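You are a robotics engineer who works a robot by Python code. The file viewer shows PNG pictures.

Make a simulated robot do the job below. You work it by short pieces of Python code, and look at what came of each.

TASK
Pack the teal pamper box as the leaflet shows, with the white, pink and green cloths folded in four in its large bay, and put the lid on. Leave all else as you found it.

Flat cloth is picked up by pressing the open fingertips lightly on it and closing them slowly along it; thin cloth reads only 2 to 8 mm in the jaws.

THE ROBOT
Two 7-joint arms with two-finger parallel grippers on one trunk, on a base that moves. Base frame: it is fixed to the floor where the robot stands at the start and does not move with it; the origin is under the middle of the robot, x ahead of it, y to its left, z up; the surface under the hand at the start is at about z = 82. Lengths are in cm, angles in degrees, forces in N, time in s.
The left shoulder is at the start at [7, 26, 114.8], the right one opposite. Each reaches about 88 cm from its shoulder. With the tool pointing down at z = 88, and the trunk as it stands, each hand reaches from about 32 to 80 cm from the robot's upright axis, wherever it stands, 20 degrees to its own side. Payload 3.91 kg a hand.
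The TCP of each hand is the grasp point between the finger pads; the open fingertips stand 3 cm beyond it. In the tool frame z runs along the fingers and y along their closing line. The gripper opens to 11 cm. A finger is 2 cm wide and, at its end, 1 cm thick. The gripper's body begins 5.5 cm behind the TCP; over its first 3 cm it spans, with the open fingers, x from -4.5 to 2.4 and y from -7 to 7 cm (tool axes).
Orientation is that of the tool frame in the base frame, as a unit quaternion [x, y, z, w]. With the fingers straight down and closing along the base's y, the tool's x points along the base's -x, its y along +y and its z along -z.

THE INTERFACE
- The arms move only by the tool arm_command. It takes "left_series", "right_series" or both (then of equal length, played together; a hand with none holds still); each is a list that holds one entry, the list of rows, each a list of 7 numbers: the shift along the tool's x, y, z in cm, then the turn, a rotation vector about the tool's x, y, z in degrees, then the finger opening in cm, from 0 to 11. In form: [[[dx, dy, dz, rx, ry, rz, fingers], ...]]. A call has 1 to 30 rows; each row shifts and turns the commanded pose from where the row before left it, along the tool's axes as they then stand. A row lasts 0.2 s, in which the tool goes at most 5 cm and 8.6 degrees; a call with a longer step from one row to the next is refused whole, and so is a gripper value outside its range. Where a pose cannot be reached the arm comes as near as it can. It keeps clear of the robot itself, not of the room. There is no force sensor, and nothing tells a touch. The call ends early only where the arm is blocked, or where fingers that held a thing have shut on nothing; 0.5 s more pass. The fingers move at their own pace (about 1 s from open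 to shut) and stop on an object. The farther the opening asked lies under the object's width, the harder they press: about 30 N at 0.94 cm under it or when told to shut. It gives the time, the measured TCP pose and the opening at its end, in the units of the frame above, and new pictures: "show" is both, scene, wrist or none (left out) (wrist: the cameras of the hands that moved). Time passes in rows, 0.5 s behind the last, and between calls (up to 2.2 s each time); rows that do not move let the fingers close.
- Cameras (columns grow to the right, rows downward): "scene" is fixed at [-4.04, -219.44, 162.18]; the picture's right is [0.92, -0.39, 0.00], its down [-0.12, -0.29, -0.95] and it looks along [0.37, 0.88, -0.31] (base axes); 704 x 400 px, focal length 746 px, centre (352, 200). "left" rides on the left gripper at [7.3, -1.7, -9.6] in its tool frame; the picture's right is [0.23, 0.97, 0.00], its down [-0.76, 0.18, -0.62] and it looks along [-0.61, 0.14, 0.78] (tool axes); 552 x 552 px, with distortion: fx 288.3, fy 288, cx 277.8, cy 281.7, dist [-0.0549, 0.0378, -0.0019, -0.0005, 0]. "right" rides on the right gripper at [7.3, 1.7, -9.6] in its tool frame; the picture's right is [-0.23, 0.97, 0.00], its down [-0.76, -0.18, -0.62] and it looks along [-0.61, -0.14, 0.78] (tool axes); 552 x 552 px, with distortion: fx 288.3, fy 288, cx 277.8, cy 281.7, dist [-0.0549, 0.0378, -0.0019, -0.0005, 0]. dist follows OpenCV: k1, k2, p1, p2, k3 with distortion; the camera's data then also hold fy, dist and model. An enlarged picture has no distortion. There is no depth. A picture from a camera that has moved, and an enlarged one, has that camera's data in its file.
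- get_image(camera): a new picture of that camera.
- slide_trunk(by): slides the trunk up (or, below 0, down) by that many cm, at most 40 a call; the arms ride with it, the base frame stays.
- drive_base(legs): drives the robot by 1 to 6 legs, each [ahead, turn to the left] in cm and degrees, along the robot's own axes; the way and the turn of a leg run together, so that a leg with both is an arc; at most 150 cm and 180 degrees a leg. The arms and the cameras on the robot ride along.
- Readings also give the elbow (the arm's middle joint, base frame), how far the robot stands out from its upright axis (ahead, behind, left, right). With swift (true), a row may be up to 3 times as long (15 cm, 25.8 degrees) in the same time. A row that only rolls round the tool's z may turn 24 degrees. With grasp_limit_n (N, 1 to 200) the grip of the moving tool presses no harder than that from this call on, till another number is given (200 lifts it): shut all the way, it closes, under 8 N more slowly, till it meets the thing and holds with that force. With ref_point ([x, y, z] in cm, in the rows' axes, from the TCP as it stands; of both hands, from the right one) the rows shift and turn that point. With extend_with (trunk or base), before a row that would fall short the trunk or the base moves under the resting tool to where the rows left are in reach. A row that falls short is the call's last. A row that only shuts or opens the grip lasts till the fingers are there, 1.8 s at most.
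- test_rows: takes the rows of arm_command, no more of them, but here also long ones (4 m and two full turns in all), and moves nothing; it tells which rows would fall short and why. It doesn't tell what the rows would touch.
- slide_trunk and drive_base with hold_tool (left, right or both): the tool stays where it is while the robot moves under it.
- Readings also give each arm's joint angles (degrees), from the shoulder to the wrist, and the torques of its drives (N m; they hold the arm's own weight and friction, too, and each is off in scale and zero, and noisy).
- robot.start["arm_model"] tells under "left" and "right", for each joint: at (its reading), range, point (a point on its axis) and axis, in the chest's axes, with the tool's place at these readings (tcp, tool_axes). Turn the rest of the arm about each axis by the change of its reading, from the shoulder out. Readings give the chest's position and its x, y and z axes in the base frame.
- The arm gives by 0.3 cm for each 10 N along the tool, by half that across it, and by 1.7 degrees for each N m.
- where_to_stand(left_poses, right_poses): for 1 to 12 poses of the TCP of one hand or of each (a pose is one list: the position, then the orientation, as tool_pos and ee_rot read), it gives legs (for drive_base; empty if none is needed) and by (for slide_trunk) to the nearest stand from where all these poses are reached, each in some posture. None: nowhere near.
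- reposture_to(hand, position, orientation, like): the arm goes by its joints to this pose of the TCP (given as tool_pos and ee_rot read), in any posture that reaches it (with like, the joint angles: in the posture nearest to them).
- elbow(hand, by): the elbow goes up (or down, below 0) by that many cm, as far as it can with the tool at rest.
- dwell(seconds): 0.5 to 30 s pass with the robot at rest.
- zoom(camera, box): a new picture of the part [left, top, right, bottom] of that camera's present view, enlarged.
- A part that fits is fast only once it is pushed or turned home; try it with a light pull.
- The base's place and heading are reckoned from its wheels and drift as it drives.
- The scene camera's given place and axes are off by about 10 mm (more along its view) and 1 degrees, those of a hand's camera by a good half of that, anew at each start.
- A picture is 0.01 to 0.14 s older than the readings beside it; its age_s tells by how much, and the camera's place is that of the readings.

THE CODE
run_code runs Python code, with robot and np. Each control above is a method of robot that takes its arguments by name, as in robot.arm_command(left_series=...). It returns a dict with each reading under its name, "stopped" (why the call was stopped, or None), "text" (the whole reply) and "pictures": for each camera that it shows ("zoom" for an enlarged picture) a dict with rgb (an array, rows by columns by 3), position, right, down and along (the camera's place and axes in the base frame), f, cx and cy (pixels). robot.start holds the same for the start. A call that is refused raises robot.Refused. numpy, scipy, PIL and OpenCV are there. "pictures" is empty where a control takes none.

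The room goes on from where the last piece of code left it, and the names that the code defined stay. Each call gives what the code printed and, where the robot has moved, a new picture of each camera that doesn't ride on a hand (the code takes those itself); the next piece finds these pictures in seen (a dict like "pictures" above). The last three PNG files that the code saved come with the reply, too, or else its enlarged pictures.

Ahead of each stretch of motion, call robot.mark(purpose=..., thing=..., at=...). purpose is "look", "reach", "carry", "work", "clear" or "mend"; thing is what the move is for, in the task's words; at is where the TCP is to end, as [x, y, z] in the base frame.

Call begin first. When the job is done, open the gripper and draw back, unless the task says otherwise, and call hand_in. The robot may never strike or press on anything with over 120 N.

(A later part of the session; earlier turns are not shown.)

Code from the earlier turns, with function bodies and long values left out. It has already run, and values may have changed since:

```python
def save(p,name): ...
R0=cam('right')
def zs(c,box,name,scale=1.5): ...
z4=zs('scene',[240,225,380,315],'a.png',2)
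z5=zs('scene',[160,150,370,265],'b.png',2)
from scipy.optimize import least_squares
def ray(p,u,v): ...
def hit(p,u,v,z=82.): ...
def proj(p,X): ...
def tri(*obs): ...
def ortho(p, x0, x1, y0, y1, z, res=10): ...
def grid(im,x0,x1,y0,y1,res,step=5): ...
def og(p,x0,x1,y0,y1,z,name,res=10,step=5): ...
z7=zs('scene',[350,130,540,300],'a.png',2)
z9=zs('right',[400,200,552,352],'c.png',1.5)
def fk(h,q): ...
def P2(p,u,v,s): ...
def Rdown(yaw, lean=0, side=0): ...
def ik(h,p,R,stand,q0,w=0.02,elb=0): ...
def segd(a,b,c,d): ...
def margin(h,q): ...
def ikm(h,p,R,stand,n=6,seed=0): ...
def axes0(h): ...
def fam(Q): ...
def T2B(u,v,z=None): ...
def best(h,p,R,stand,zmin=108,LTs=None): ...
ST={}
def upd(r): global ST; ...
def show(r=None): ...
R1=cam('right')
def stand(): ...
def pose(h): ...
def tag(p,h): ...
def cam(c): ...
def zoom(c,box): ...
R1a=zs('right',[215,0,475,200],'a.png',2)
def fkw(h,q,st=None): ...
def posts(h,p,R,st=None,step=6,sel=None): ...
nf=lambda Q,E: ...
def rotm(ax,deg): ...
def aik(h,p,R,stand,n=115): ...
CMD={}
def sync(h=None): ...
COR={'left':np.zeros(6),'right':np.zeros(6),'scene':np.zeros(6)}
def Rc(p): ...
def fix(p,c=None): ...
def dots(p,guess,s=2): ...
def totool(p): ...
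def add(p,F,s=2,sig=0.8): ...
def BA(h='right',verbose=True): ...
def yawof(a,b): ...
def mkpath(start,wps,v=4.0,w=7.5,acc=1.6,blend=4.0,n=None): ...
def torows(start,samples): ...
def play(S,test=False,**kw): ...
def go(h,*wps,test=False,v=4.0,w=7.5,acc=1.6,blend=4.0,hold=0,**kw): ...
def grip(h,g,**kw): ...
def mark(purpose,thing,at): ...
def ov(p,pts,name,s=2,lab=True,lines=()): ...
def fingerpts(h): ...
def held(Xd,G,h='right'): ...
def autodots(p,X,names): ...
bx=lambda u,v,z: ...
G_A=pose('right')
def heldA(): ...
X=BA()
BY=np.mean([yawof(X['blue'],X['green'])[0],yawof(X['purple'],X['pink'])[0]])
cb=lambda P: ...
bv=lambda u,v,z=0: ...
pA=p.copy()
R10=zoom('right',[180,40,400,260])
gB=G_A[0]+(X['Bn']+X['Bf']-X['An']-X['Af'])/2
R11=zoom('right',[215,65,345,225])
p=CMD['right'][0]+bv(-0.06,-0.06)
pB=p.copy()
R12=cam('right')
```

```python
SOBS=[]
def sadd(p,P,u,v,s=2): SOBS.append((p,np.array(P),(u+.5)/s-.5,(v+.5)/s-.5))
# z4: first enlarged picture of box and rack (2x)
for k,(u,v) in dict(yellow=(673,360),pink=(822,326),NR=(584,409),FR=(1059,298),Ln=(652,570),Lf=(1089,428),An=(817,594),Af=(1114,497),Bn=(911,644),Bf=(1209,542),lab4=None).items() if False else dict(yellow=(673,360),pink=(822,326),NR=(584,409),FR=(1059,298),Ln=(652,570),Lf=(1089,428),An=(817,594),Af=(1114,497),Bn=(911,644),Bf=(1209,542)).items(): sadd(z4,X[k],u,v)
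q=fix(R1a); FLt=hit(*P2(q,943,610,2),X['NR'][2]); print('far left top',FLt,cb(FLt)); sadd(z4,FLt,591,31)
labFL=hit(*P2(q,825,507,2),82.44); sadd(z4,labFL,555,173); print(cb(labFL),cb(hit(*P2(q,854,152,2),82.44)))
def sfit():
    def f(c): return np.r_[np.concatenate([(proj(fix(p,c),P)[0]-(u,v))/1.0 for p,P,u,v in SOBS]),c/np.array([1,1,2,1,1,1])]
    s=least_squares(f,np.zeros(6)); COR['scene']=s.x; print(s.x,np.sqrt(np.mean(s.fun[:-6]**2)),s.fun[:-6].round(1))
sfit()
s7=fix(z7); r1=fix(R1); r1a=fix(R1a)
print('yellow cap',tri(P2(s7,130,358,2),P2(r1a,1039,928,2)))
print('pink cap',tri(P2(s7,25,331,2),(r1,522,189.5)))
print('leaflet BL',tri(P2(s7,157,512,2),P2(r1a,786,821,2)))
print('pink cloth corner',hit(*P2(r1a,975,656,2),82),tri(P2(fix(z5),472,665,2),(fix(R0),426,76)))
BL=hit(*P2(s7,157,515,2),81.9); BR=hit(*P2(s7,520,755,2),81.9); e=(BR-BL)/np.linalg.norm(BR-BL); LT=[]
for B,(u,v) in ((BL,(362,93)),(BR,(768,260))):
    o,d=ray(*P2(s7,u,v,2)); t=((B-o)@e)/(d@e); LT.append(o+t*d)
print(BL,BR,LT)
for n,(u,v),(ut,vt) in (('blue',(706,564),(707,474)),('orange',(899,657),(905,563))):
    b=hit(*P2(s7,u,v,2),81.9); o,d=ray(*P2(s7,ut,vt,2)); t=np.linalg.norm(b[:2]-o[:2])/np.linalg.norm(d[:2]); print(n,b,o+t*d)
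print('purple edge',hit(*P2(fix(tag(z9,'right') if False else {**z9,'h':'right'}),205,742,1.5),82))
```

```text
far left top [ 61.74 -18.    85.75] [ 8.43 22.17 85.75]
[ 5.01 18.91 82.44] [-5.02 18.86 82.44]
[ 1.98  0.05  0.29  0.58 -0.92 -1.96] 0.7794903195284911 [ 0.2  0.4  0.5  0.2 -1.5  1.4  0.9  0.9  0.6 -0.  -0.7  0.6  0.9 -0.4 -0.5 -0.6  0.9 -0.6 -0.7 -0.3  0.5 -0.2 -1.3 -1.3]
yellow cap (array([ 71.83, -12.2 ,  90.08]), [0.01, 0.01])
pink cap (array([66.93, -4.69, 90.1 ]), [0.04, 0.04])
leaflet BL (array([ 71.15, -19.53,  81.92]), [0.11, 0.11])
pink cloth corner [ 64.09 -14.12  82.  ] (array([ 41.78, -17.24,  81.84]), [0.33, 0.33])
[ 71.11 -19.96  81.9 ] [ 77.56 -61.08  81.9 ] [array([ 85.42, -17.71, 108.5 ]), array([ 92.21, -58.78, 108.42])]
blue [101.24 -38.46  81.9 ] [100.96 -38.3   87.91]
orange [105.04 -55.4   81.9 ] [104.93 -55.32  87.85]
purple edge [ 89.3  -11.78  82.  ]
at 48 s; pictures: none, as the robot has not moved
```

```python
def handpts(h,p,R):
    """rough hull of gripper, camera, wrist (points)"""
    P=[]
    for z in (-5.5,-8.5,-11.5):
        for x in (-4.5,-1,2.4):
            for y in (-7,-3.5,0,3.5,7): P.append((x,y,z))
    cy=1.7 if h=='right' else -1.7
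    for dx in (-2.3,2.3):
        for dy in (-2.5,2.5):
            for dz in (-4,1): P.append((7.8+dx,cy+dy,-9.6+dz))
    for a in range(0,360,30):
        for z in (-14,-17,-20,-23): P.append((4.6*np.cos(np.radians(a)),4.6*np.sin(np.radians(a)),z))
    return p+np.array(P)@R.T
def leafpts():
    a,b=np.meshgrid(np.linspace(0,1,42),np.linspace(0,1,31)); a=a.ravel()[:,None]; b=b.ravel()[:,None]
    return (BL*(1-a)+BR*a)*(1-b)+(LT[0]*(1-a)+LT[1]*a)*b
from scipy.spatial import cKDTree
LK=cKDTree(leafpts())
def armclr(h,q,st):
    _,_,pts=fkw(h,q,st); t=np.linspace(0,1,12)[:,None]
    return LK.query(np.vstack([pts[3]+(pts[4]-pts[3])*t,pts[4]+(pts[5]-pts[4])*t]))[0].min()
pp=np.array([89.5,-9.7,89.0])
for cz in (118,126,134):
    st=(*stand()[:3],cz)
    for lean in (30,40,50):
        for yaw in (-25,-10,5):
            R=Rdown(yaw,lean); p=pp-1.8*R[:,2]; r=aik('right',p,R,st,60)
            if r is None: continue
            k=nf(r[0],r[1])
            if not k.any(): continue
            Q,E,M=[a[k] for a in r]; i=np.argmax(M)
            print(cz,lean,yaw,'m',M[i].round(),Q[i].round(),E[i].round(),'hand clr %.1f arm %.1f'%(LK.query(handpts('right',p,R))[0].min(),armclr('right',Q[i],st)))
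    for lean in (40,):
        for yaw in (45,75,103,135):
            R=Rdown(yaw,lean); p=bx(-5.47,2.83,89.5)-1.8*R[:,2]; r=aik('right',p,R,st,60)
            if r is None: continue
            k=nf(r[0],r[1])
            if not k.any(): continue
            Q,E,M=[a[k] for a in r]; i=np.argmax(M); print('  place',cz,lean,yaw,'m',M[i].round(),Q[i].round(),E[i].round())
```

```text
118 30 -10 m 16.0 [ 72.  -7. -33.  26. -24. -72.  73.] [ 55. -27. 109.] hand clr 2.9 arm 9.5
118 30 5 m 20.0 [ 72.  -3. -36.  30. -42. -64.  77.] [ 56. -30. 109.] hand clr 1.3 arm 7.5
118 40 -25 m 11.0 [ 73. -12. -47.  20.  -9. -73.  82.] [ 54. -24. 109.] hand clr 4.4 arm 13.4
118 40 -10 m 21.0 [ 69.  -2. -48.  39. -32. -71.  91.] [ 56. -29. 106.] hand clr 2.8 arm 10.4
118 40 5 m 27.0 [ 73.   4. -60.  43. -49. -54. 103.] [ 57. -33. 108.] hand clr 1.1 arm 9.1
118 50 -25 m 14.0 [ 70.  -9. -60.  29.  -9. -76.  91.] [ 54. -25. 107.] hand clr 4.8 arm 14.2
118 50 -10 m 24.0 [ 67.   1. -60.  49. -23. -72.  94.] [ 56. -32. 104.] hand clr 3.1 arm 11.5
118 50 5 m 32.0 [ 71.   9. -69.  56. -39. -57. 106.] [ 58. -36. 106.] hand clr 1.2 arm 10.0
  place 118 40 75 m 7.0 [ 21.  85. -34. 137. -45.  -3.  74.] [ 36. -78. 114.]
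  place 118 40 103 m 19.0 [ 41.  76. -45. 125. -64.  18.  49.] [ 40. -75. 111.]
  place 118 40 135 m 26.0 [ 101.   65. -118.  113.  -58.   36.   22.] [ 49. -69. 120.]
126 30 5 m 17.0 [ 66.  -6. -35.  23. -22. -58.  59.] [ 55. -28. 113.] hand clr 1.3 arm 8.4
126 40 -10 m 17.0 [ 65.  -6. -53.  27. -17. -60.  82.] [ 54. -27. 112.] hand clr 2.8 arm 11.7
126 40 5 m 25.0 [ 65.   2. -59.  37. -32. -51.  88.] [ 55. -32. 112.] hand clr 1.1 arm 9.4
126 50 -10 m 21.0 [ 64.  -2. -69.  36. -14. -61.  94.] [ 54. -29. 110.] hand clr 3.1 arm 12.7
126 50 5 m 29.0 [ 64.   6. -72.  48. -22. -52.  94.] [ 56. -35. 110.] hand clr 1.2 arm 10.3
  place 126 40 45 m 4.0 [  88.   77. -142.  140.    4.  -40.   74.] [ 42. -75. 123.]
  place 126 40 75 m 15.0 [ -6.  65.  -5. 129. -60.  -9.  59.] [ 32. -75. 109.]
  place 126 40 103 m 26.0 [ 41.  74. -61. 118. -53.  12.  39.] [ 41. -75. 117.]
  place 126 40 135 m 30.0 [  87.   62. -115.  106.  -54.   30.   15.] [ 50. -68. 124.]
134 50 5 m 21.0 [ 59.  -2. -75.  27.  -8. -39.  85.] [ 52. -30. 115.] hand clr 1.2 arm 10.5
  place 134 40 45 m 16.0 [-15.  61. -23. 128. -25. -36.  59.] [ 28. -75. 115.]
  place 134 40 75 m 26.0 [ -6.  63. -20. 118. -47. -10.  45.] [ 32. -74. 116.]
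  place 134 40 103 m 36.0 [ 35.  69. -65. 107. -48.  10.  29.] [ 41. -73. 121.]
  place 134 40 135 m 34.0 [  74.   57. -112.   96.  -50.   28.    8.] [ 51. -66. 127.]
at 48 s; pictures: none, as the robot has not moved
```

```python
mark('clear','second short divider',[pB[0],pB[1],92])
go('right',([pB[0],pB[1],87.22],None,2.4),hold=1); sync('right')
mark('reach','purple bottle',[88.3,-9.4,90.4])
wps=[([pB[0],pB[1],94],),([62,-28,101],Rdown(45,8),4),([71,-13,102],Rdown(0,22),5.5)]
go('right',*wps,test=True)
```

```text
right rows 2 at [ 55.41 -40.04  87.2 ] err [ 0.01  0.03 -0.02] rot [-0.02  0.16 -0.11] gap 2.42 q [79.4, 45.5, -121.4, 111.4, -55.4, -20.2, 64.1] trunk 133.77
["right joints allow a turn about the tool's z of: [110.0, -240.0]"]
18 every row is in reach
at 49 s; pictures: scene
```

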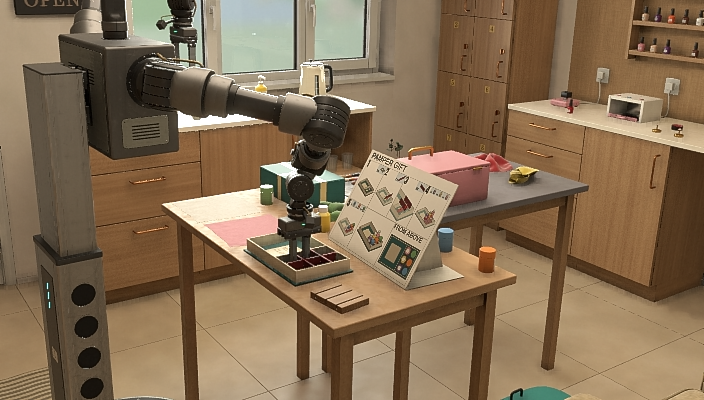

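```python
go('right',*wps)
R13=cam('right'); save(R13,'a.png')
R13a=zs('right',[200,110,420,330],'b.png',2)
```

```text
right rows 18 at [ 71.12 -12.94 102.01] err [0.12 0.06 0.01] rot [ 0.13 -0.26 -0.09] gap 5.62 q [82.8, 10.0, -90.8, 78.3, -83.6, -28.6, 172.7] trunk 133.86
["right joints allow a turn about the tool's z of: [0.0, -360.0]"]
at 53 s; pictures: scene, a.png, b.png
```

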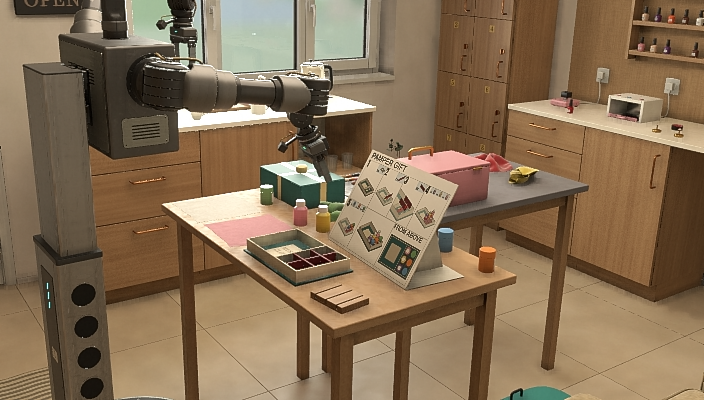

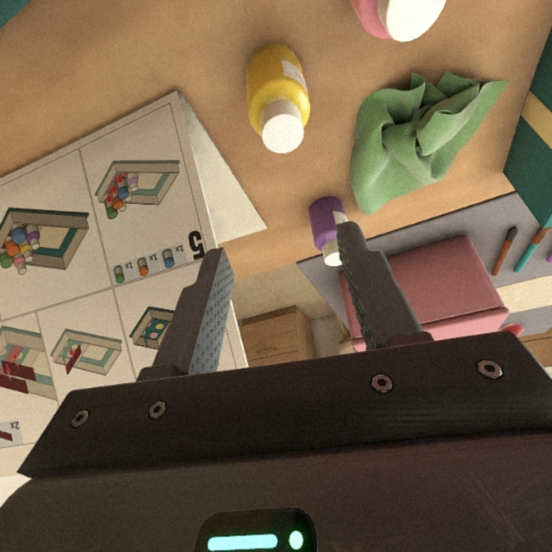

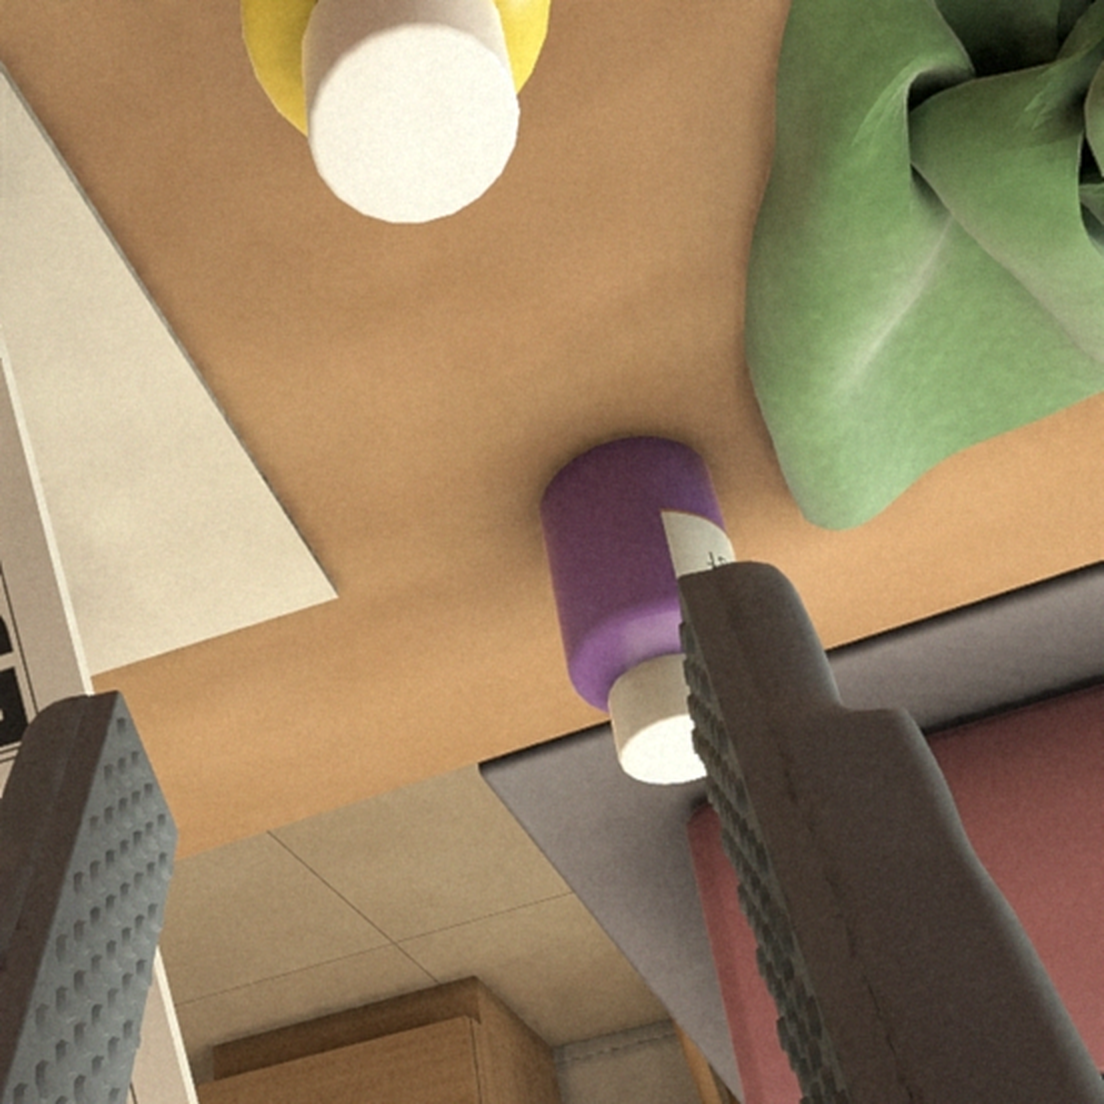

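```python
def circ(c,r,z,n=48): a=np.linspace(0,2*np.pi,n); return np.c_[c[0]+r*np.cos(a),c[1]+r*np.sin(a),np.full(n,z)]
q=fix(R13a)
yc,e=tri(P2(q,413,122,2),P2(r1a,1039,928,2)); print('yellow',yc,e)
pc=hit(*P2(q,675,748,2),yc[2]); print('purple',pc)
print(np.linalg.norm(hit(*P2(q,307,125,2),yc[2])-hit(*P2(q,519,112,2),yc[2])))
ZT=81.9
ov(R13a,{},'a.png',lines=[circ(pc,1.2,yc[2]),circ(pc,2.05,ZT),circ(yc,1.2,yc[2]),circ(pc,1.2,yc[2]-2)])
R13g=zs('right',[335,45,520,230],'b.png',2)
R13y=zoom('right',[210,25,350,165]); ov(R13y,{},'c.png',lines=[circ(yc,1.2,yc[2]),circ(yc,2.05,ZT),circ(yc,1.2,yc[2]-2)])
print('leaflet BL',hit(fix(R13),177,90,ZT),'plate',hit(fix(R13),267,230,ZT))
```

```text
yellow [ 71.95 -12.01  89.83] [0.01, 0.01]
purple [88.52 -9.13 89.83]
2.857703325561863
leaflet BL [ 71.06 -20.03  81.9 ] plate [ 90.52 -17.21  81.9 ]
at 53 s; pictures: a.png, b.png, c.png
```

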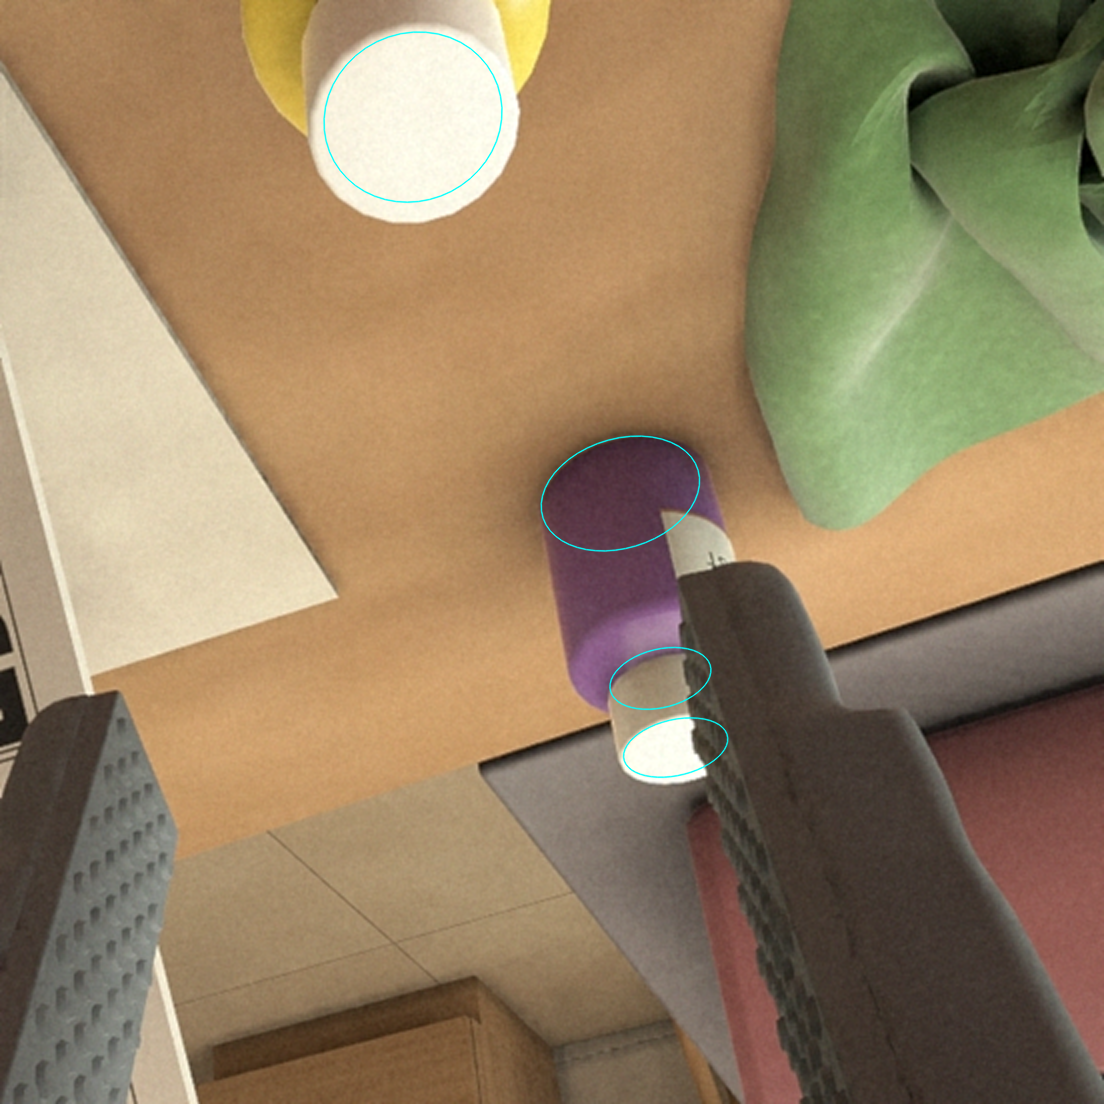

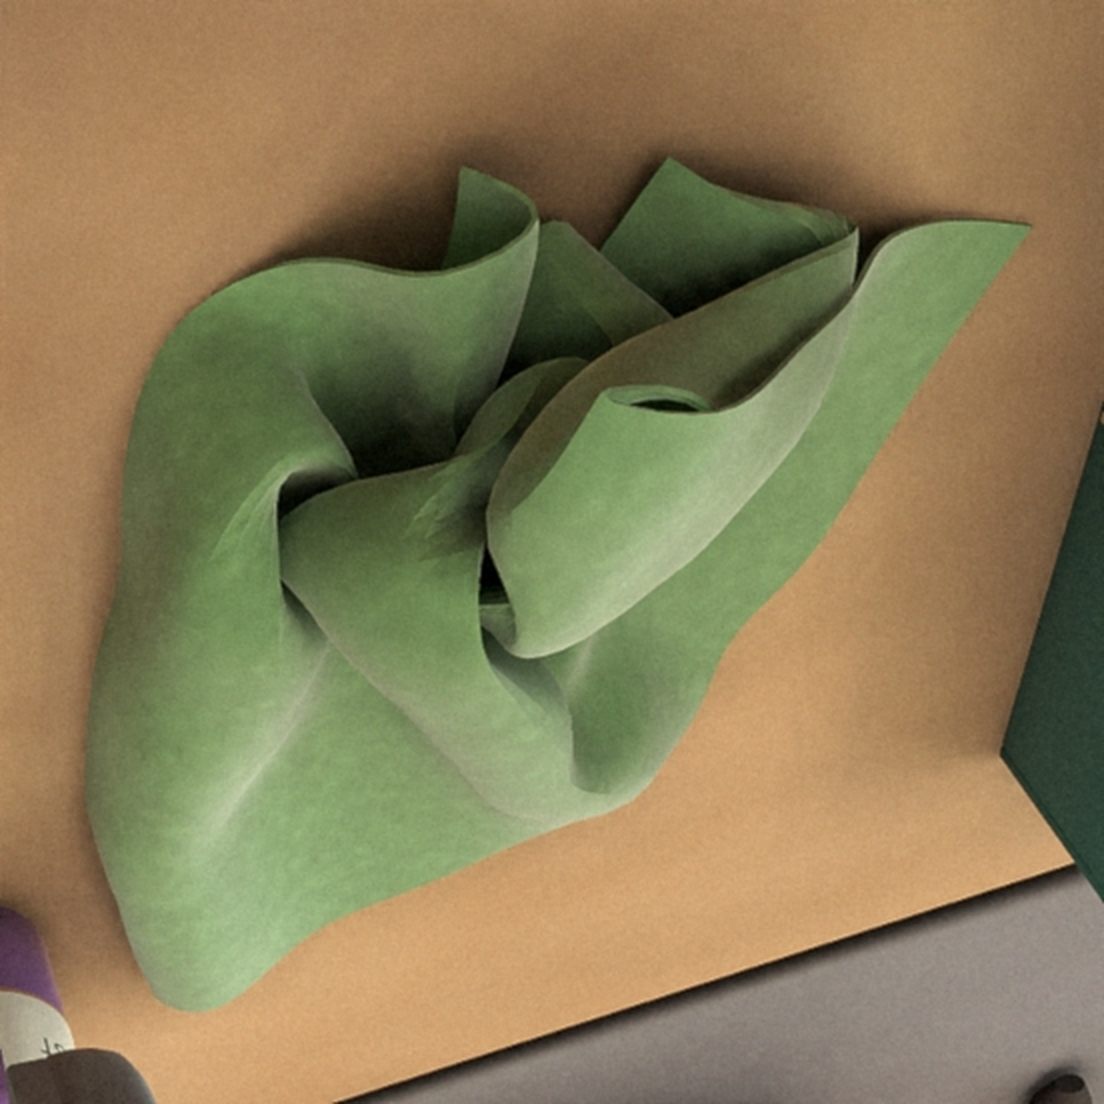

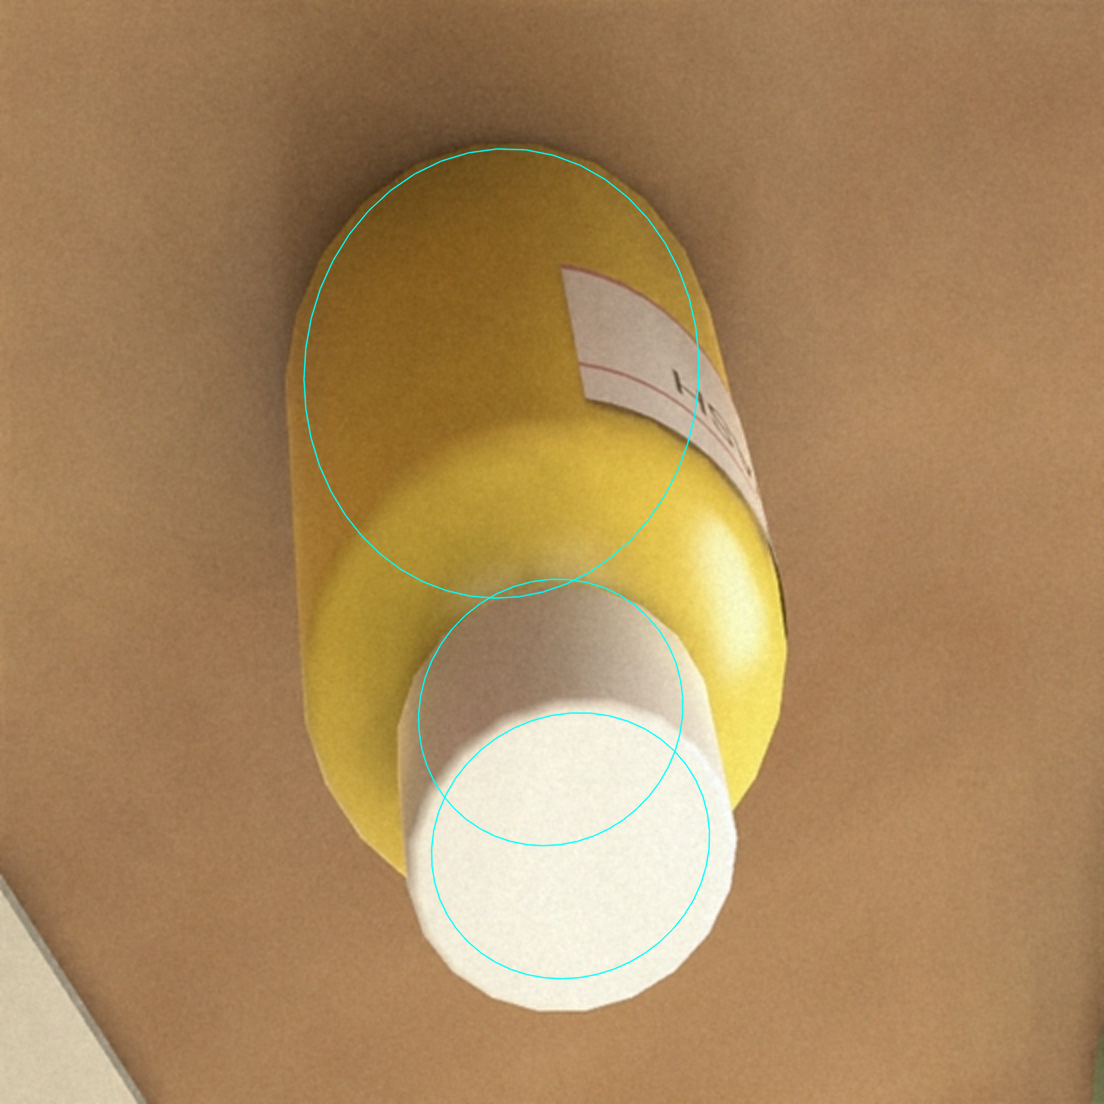

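```python
sync('right')
Rp=Rdown(-12,40); gP=np.array([88.65,-9.05,89.15])-2.2*Rp[:,2]; print(gP,LK.query(handpts('right',gP,Rp))[0].min())
pre=gP-5*Rp[:,2]+[0,0,1.5]
for cz in (134,128,124,120):
    for p in (pre,gP):
        print(cz,p); posts('right',p,Rp,(*stand()[:3],cz),12,nf)
go('right',(pre+[-3,0.6,3],Rp,5),(pre,),(gP,),test=True)
```

```text
[87.27 -8.76 90.84] 3.4644952868614274
134 [84.12 -8.09 96.17]
   [  74.  -18. -106.    7.  -51.  -24.  143.] [ 50. -20. 124.] 5
   [ 75. -14. -97.  16. -50. -34. 140.] [ 52. -22. 124.] 9
   [ 73. -10. -86.  22. -48. -45. 133.] [ 54. -24. 123.] 13
   [ 70.  -7. -77.  27. -44. -52. 125.] [ 54. -26. 122.] 16
   [ 67.  -5. -69.  32. -38. -60. 115.] [ 54. -27. 120.] 18
   [ 64.  -4. -63.  36. -31. -65. 106.] [ 54. -28. 119.] 19
   [ 61.  -4. -58.  39. -23. -68.  96.] [ 53. -29. 117.] 19
   [ 58.  -4. -55.  41. -14. -70.  86.] [ 53. -29. 116.] 19
   [ 56.  -5. -52.  42.  -4. -71.  74.] [ 52. -29. 115.] 18
   [ 55.  -7. -49.  42.   7. -71.  63.] [ 51. -28. 114.] 16
   [ 53.  -9. -46.  40.  17. -70.  52.] [ 50. -27. 114.] 14
   [ 53. -11. -42.  38.  26. -67.  42.] [ 49. -25. 114.] 12
   [ 53. -14. -37.  34.  34. -63.  31.] [ 48. -24. 114.] 9
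   [ 54. -18. -30.  30.  40. -58.  22.] [ 48. -22. 115.] 5
   [ 55. -21. -20.  26.  45. -50.  13.] [ 48. -21. 117.] 2
134 [87.27 -8.76 90.84]
none
128 [84.12 -8.09 96.17]
   [  87.  -14. -128.   32.  -59.  -10.  172.] [ 54. -22. 124.] 0
   [  85.  -12. -116.   30.  -61.  -19.  163.] [ 54. -23. 123.] 9
   [  83.  -11. -105.   29.  -62.  -29.  156.] [ 55. -24. 123.] 12
   [ 81.  -9. -93.  30. -61. -39. 148.] [ 55. -25. 122.] 14
   [ 78.  -7. -82.  32. -59. -48. 140.] [ 55. -26. 121.] 16
   [ 74.  -5. -72.  35. -56. -58. 132.] [ 56. -27. 119.] 18
   [ 71.  -3. -64.  39. -51. -65. 123.] [ 56. -28. 117.] 20
   [ 68.  -3. -58.  42. -45. -70. 115.] [ 55. -29. 115.] 20
   [ 64.  -2. -53.  46. -37. -75. 104.] [ 55. -30. 113.] 21
   [ 62.  -2. -50.  48. -28. -78.  94.] [ 54. -30. 112.] 21
   [ 59.  -2. -48.  51. -17. -80.  83.] [ 53. -30. 110.] 21
   [ 58.  -3. -47.  52.  -6. -81.  72.] [ 53. -30. 110.] 20
   [ 56.  -4. -47.  52.   6. -81.  61.] [ 52. -29. 109.] 19
   [ 55.  -6. -46.  51.  17. -80.  50.] [ 51. -28. 108.] 17
   [ 55.  -8. -44.  49.  28. -78.  39.] [ 51. -27. 108.] 15
   [ 55. -11. -41.  46.  37. -75.  28.] [ 50. -25. 109.] 12
   [ 55. -14. -37.  42.  45. -71.  19.] [ 49. -24. 109.] 9
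   [ 55. -18. -30.  39.  51. -65.   9.] [ 48. -22. 110.] 5
   [ 57. -21. -21.  35.  56. -58.   1.] [ 48. -20. 111.] 2
128 [87.27 -8.76 90.84]
   [ 71. -13. -67.   8. -27. -48. 101.] [ 52. -22. 117.] 6
   [ 68.  -9. -62.  19. -24. -55.  96.] [ 53. -25. 115.] 14
   [ 65.  -8. -56.  24. -17. -60.  87.] [ 53. -26. 114.] 15
   [ 62.  -8. -51.  27.  -8. -62.  76.] [ 53. -26. 112.] 15
   [ 60.  -9. -47.  28.   2. -63.  65.] [ 52. -26. 112.] 14
   [ 60. -11. -42.  26.  11. -62.  54.] [ 51. -25. 111.] 12
   [ 60. -14. -36.  22.  20. -58.  44.] [ 51. -23. 112.] 9
   [ 62. -17. -29.  15.  27. -52.  35.] [ 50. -22. 114.] 6
124 [84.12 -8.09 96.17]
   [  97.  -17. -147.   44.  -54.    5. -171.] [ 53. -21. 126.] 0
   [  89.  -10. -113.   34.  -66.  -21.  164.] [ 55. -24. 122.] 8
   [  86.   -9. -100.   33.  -67.  -31.  157.] [ 55. -24. 121.] 14
   [ 83.  -7. -88.  33. -67. -42. 149.] [ 56. -26. 120.] 16
   [ 80.  -5. -76.  35. -65. -52. 141.] [ 56. -27. 118.] 18
   [ 77.  -4. -66.  37. -62. -61. 134.] [ 56. -28. 117.] 19
   [ 73.  -3. -58.  41. -58. -69. 125.] [ 56. -28. 115.] 20
   [ 70.  -3. -52.  44. -52. -75. 116.] [ 56. -29. 113.] 20
   [ 66.  -2. -47.  48. -44. -80. 106.] [ 55. -30. 111.] 21
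   [ 57.  -5. -45.  55.  18. -85.  47.] [ 52. -28. 106.] 18
   [ 64.  -2. -45.  51. -37. -82.  98.] [ 55. -30. 109.] 21
   [ 58.  -4. -45.  56.   5. -86.  59.] [ 53. -29. 106.] 19
   [ 58.  -3. -45.  56.  -1. -86.  65.] [ 53. -30. 106.] 20
   [ 59.  -3. -44.  56.  -7. -86.  70.] [ 53. -30. 106.] 20
   [ 61.  -2. -44.  54. -25. -84.  87.] [ 54. -30. 108.] 21
   [ 61.  -2. -44.  55. -20. -85.  82.] [ 54. -30. 107.] 21
   [ 57. -12. -41.  48.  45. -79.  20.] [ 50. -25. 106.] 11
   [ 58. -15. -37.  44.  53. -75.  10.] [ 50. -23. 107.] 8
   [ 58. -19. -29.  40.  59. -68.   0.] [ 49. -21. 108.] 4
   [ 59. -22. -20.  37.  63. -60.  -7.] [ 48. -20. 109.] 1
124 [87.27 -8.76 90.84]
   [ 77. -16. -81.   5. -43. -38. 119.] [ 52. -21. 117.] 3
   [ 75.  -9. -72.  19. -43. -50. 117.] [ 54. -25. 115.] 14
   [ 72.  -7. -64.  26. -38. -58. 109.] [ 55. -26. 114.] 16
   [ 68.  -5. -57.  31. -31. -64.  99.] [ 55. -28. 112.] 18
   [ 65.  -5. -53.  34. -23. -68.  90.] [ 54. -28. 110.] 18
   [ 63.  -5. -49.  37. -13. -70.  79.] [ 54. -28. 109.] 18
   [ 61.  -6. -46.  38.  -3. -71.  68.] [ 53. -28. 108.] 17
   [ 59.  -8. -43.  38.   8. -71.  56.] [ 52. -27. 107.] 15
   [ 59. -10. -40.  36.  18. -69.  46.] [ 52. -26. 107.] 13
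   [ 59. -13. -36.  33.  27. -66.  35.] [ 51. -24. 107.] 10
   [ 60. -16. -30.  28.  34. -61.  25.] [ 50. -23. 108.] 7
   [ 62. -19. -22.  23.  40. -55.  17.] [ 50. -21. 110.] 4
   [ 67. -22.  -9.  13.  44. -44.   9.] [ 50. -20. 113.] 1
120 [84.12 -8.09 96.17]
   [ 102.  -16. -147.   47.  -54.    7. -170.] [ 53. -22. 125.] 0
   [  93.  -10. -111.   37.  -69.  -20.  165.] [ 55. -24. 121.] 7
   [ 90.  -8. -98.  35. -71. -31. 158.] [ 56. -25. 120.] 13
   [ 87.  -7. -85.  35. -72. -42. 150.] [ 56. -26. 118.] 12
   [ 83.  -5. -73.  36. -71. -54. 143.] [ 56. -27. 117.] 13
   [ 80.  -4. -62.  38. -69. -64. 136.] [ 57. -27. 115.] 15
   [ 76.  -4. -53.  41. -65. -72. 127.] [ 56. -28. 113.] 19
   [ 72.  -3. -46.  45. -59. -79. 118.] [ 56. -29. 110.] 20
   [ 60.  -6. -45.  57.  27. -89.  38.] [ 53. -28. 103.] 17
   [ 60.  -9. -45.  53.  42. -87.  23.] [ 52. -26. 104.] 14
   [ 71.  -3. -44.  46. -57. -81. 115.] [ 56. -29. 110.] 20
   [ 60.  -4. -44.  59.   8. -90.  54.] [ 53. -29. 103.] 19
   [ 69.  -3. -43.  48. -54. -83. 112.] [ 56. -29. 109.] 20
   [ 69.  -3. -42.  49. -51. -84. 109.] [ 56. -29. 108.] 20
   [ 68.  -3. -41.  50. -49. -85. 106.] [ 56. -29. 108.] 20
   [ 62.  -3. -40.  58. -18. -90.  76.] [ 54. -30. 104.] 20
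   [ 66.  -3. -40.  53. -41. -87.  98.] [ 55. -29. 107.] 20
   [ 63.  -3. -39.  56. -30. -89.  88.] [ 55. -30. 105.] 20
   [ 61. -16. -36.  44.  61. -78.   1.] [ 50. -22. 105.] 7
   [ 62. -20. -28.  40.  66. -70.  -7.] [ 49. -20. 106.] 3
120 [87.27 -8.76 90.84]
   [ 82. -17. -94.   6. -54. -29. 133.] [ 52. -20. 115.] 4
   [ 81. -10. -81.  18. -54. -42. 129.] [ 55. -24. 115.] 13
   [ 78.  -7. -70.  24. -51. -53. 122.] [ 55. -26. 113.] 16
   [ 75.  -5. -61.  30. -46. -62. 114.] [ 56. -27. 111.] 18
   [ 71.  -4. -55.  34. -40. -68. 105.] [ 56. -28. 110.] 19
   [ 68.  -3. -50.  39. -31. -72.  94.] [ 55. -29. 108.] 20
   [ 65.  -3. -47.  42. -22. -75.  85.] [ 55. -29. 106.] 20
   [ 63.  -4. -45.  44. -11. -77.  73.] [ 54. -29. 105.] 19
   [ 61.  -5. -43.  44.  -1. -78.  63.] [ 53. -28. 104.] 18
   [ 60.  -7. -42.  44.  10. -77.  52.] [ 53. -28. 104.] 16
   [ 60.  -9. -40.  42.  21. -75.  41.] [ 52. -26. 103.] 14
   [ 60. -12. -36.  39.  31. -72.  30.] [ 51. -25. 104.] 11
   [ 60. -15. -32.  35.  39. -68.  21.] [ 51. -23. 104.] 8
   [ 62. -18. -25.  31.  45. -62.  12.] [ 50. -22. 106.] 5
   [ 64. -21. -15.  25.  50. -54.   3.] [ 50. -20. 107.] 2
8 right hand would fall short: row 7, 8 (row 7: the arm is stretched; short by 0.9 cm and 0.0 degrees; the last pose is in reach with the trunk moved by -5.0 cm; with extend_with the robot looks for a place from which the rows are in reach)
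at 53 s; pictures: scene
```

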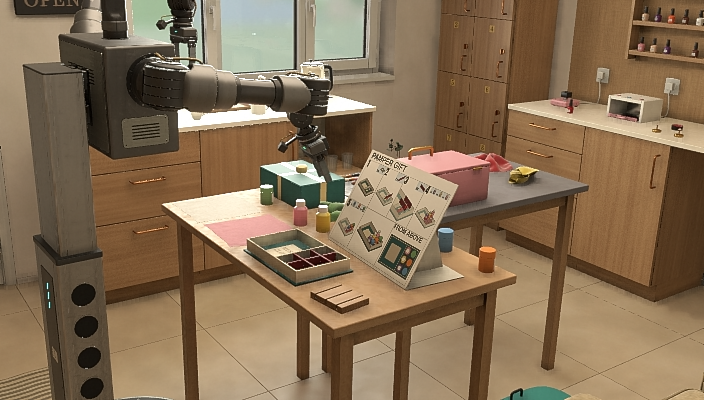

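```python
def pclr(h,s): return min(LK.query(handpts(h,p,R))[0].min() for p,R,g in s)
def trunk(by):
    r=upd(robot.slide_trunk(by=float(by))); sync(); print('trunk',ST['chest position'],r['stopped'],ST['right_tool_pos'],ST['left_tool_pos']); return r
wp=(pre+[0,0,7],Rp,5)
print(pclr('right',mkpath(CMD['right'],[wp,(pre,),(gP,)])))
go('right',wp); trunk(-7)
R14=zoom('right',[170,130,410,370]); pc=np.array([88.65,-9.05,89.85])
ov(R14,fingerpts('right'),'a.png',lines=[circ(pc,1.4,pc[2]),circ(pc,2.2,ZT+.1),circ(pc,1.4,pc[2]-2)])
```

```text
3.12748010971759
right rows 6 at [ 84.04  -8.18 103.15] err [-0.08 -0.09 -0.02] rot [-0.21  0.42 -0.06] gap 5.02 q [82.9, -8.9, -97.0, 30.6, -63.8, -34.8, 152.2] trunk 133.75
["right joints allow a turn about the tool's z of: [170.0, -360.0]"]
trunk [8.51, -19.44, 126.99] None [83.98, -8.13, 96.24] [38.4, 33.13, 123.56]
at 57 s; pictures: scene, a.png
```

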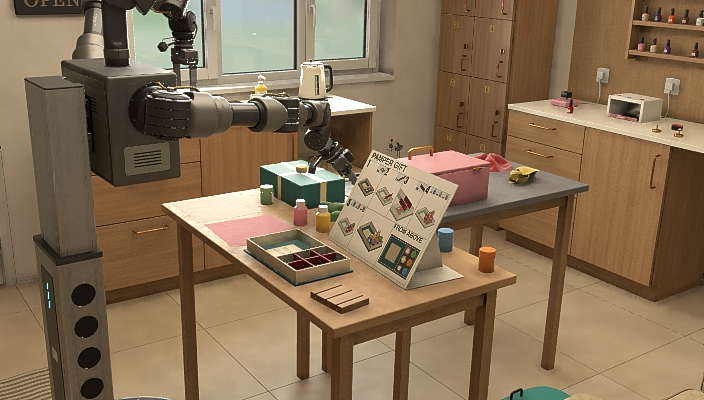

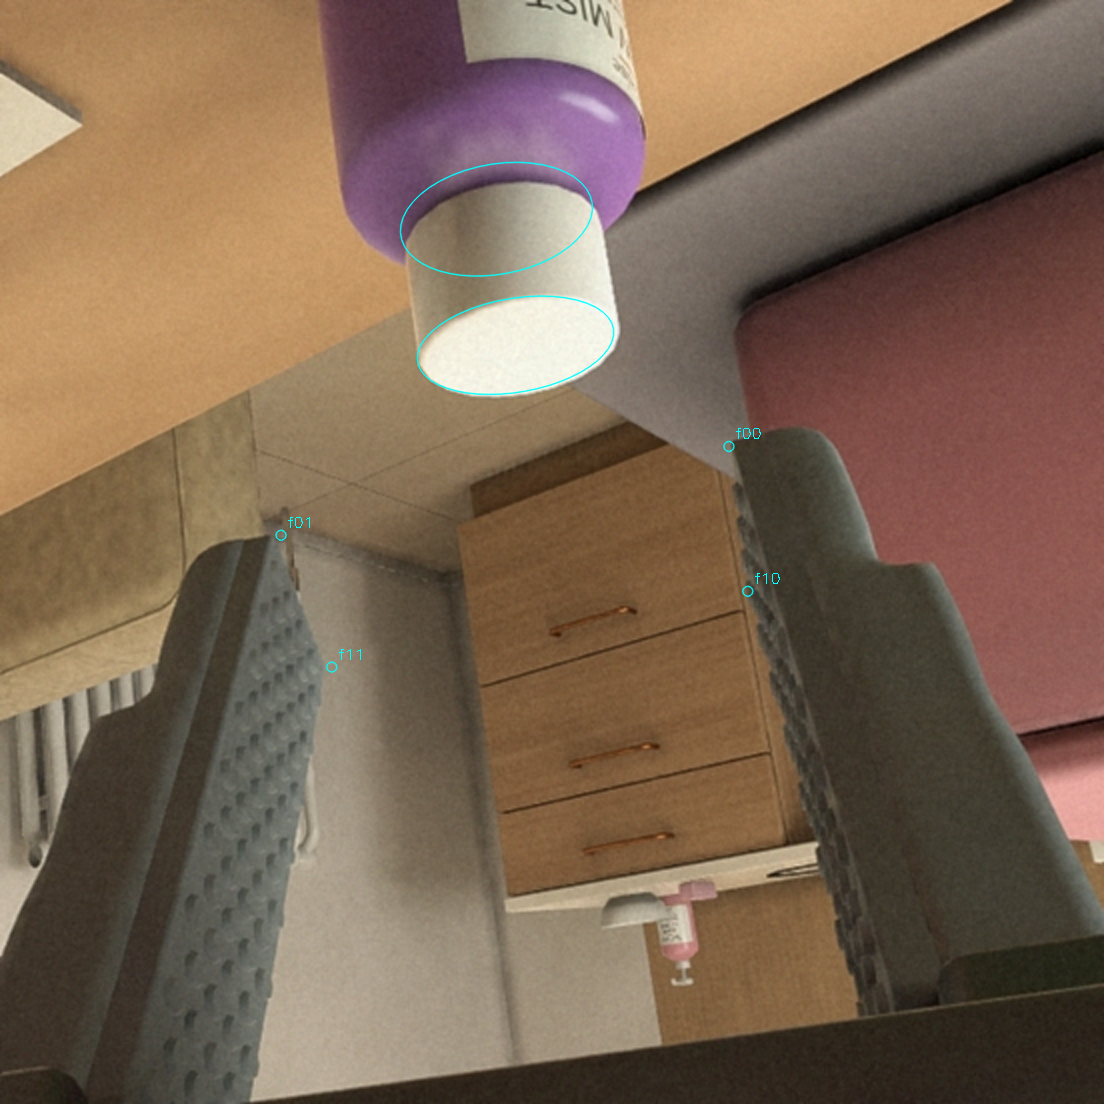

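```python
gP=np.array([88.62,-9.02,89.25])-2.2*Rp[:,2]
go('right',(gP,Rp,4.6),v=2.5)
mark('work','purple bottle',gP)
grip('right',0,grasp_limit_n=18); G_P=pose('right')
R15=zoom('right',[150,100,410,360]); ov(R15,fingerpts('right'),'a.png',lines=[circ(pc,1.4,pc[2]),circ(pc,2.2,ZT+.1)])
off=G_P[1].T@(np.array([88.62,-9.02,ZT])-G_P[0]); off[1]=0; print(off)
Rq=Rdown(BY+90,40); pl=bx(-5.47,2.83,82.42)-Rq@off; print(pl)
sync('right')
wps=[(gP+[-0.5,0.1,4],),([80,-9,102.5],),([62,-26,101],Rdown(55,40)),(pl+[0,0,9],Rq),(pl+[0,0,4.3],)]
print(pclr('right',mkpath(CMD['right'],wps))); go('right',*wps,test=True)
```

```text
right rows 4 at [87.22 -8.75 90.87] err [-0.02 -0.02 -0.07] rot [-0.18 -0.35 -0.03] gap 4.72 q [73.3, -13.7, -73.5, 8.3, -35.0, -44.8, 110.7] trunk 126.75
["right joints allow a turn about the tool's z of: [70.0, -280.0]"]
right rows 1 at [87.3  -8.71 90.95] err [0.06 0.02 0.01] rot [-0.15 -0.46 -0.13] gap 2.76 q [73.1, -13.7, -72.0, 8.1, -33.5, -45.6, 108.6] trunk 126.75
["right joints allow a turn about the tool's z of: [70.0, -280.0]"]
[4.84 0.   7.76]
[ 52.85 -41.22  91.48]
2.565719021736771
23 every row is in reach
at 59 s; pictures: scene, a.png
```

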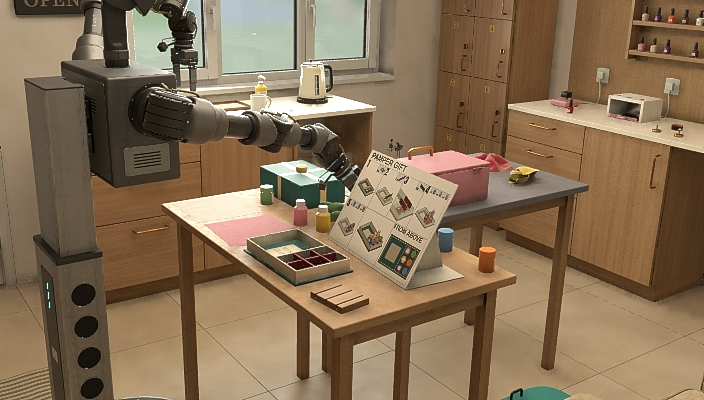

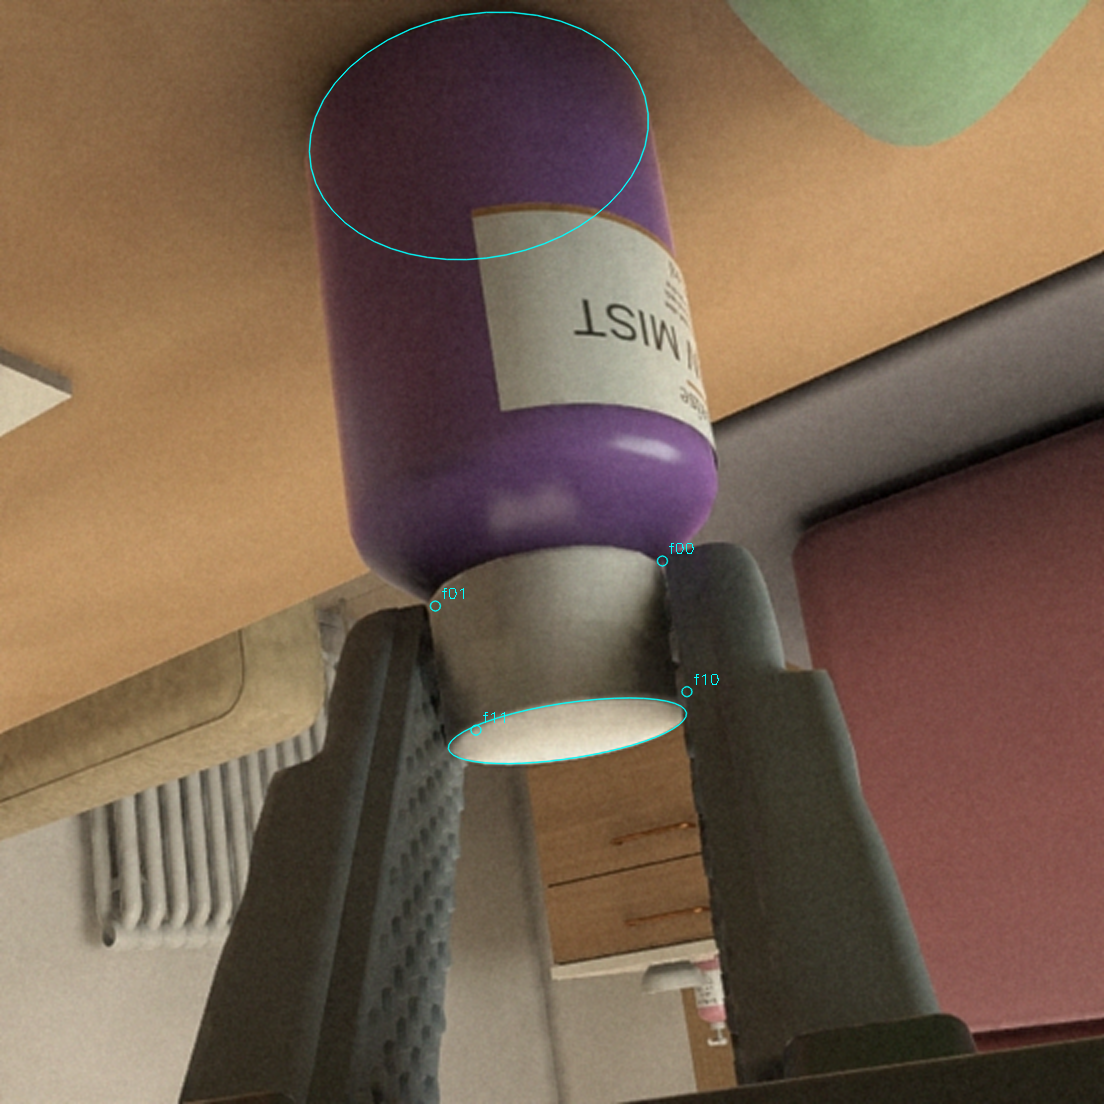

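```python
wps=[(gP+[-0.5,0.3,4],),([79,-8,102],),([62,-25,101],Rdown(55,40)),(pl+[0,0,9],Rq),(pl+[0,0,4.2],)]
print(pclr('right',mkpath(CMD['right'],wps)))
mark('carry','purple bottle',pl)
go('right',*wps)
def cellsq(u,v,z=85.78): return [bx(u+a,v+b,z) for a,b in ((-2.6,-2.65),(2.6,-2.65),(2.6,2.65),(-2.6,2.65),(-2.6,-2.65))]
p_,R_=pose('right'); b=p_+R_@off; print(cb(b))
R16=zoom('right',[130,0,410,280]); ov(R16,{},'a.png',lines=[circ(b,2.2,b[2]+.1),cellsq(-5.5,2.83)])
Sz=zs('scene',[260,215,370,278],'b.png',2)
```

```text
3.011863589703815
right rows 23 at [ 68.61 -18.67 101.29] err [15.76 22.55  5.61] rot [ -0.08   0.06 -73.55] gap 2.74 q [23.2, -9.8, -4.3, 117.3, -7.8, -101.8, -1.8] trunk 126.75
["right hand out of reach, approached as far as the arm can: row 11 (row 11: the arm would meet the robot's body; short by 1.2 cm and 3.0 degrees)", "right joints allow a turn about the tool's z of: [190.0, 0.0]"]
[16.18 20.33 92.23]
at 63 s; pictures: scene, a.png, b.png
```

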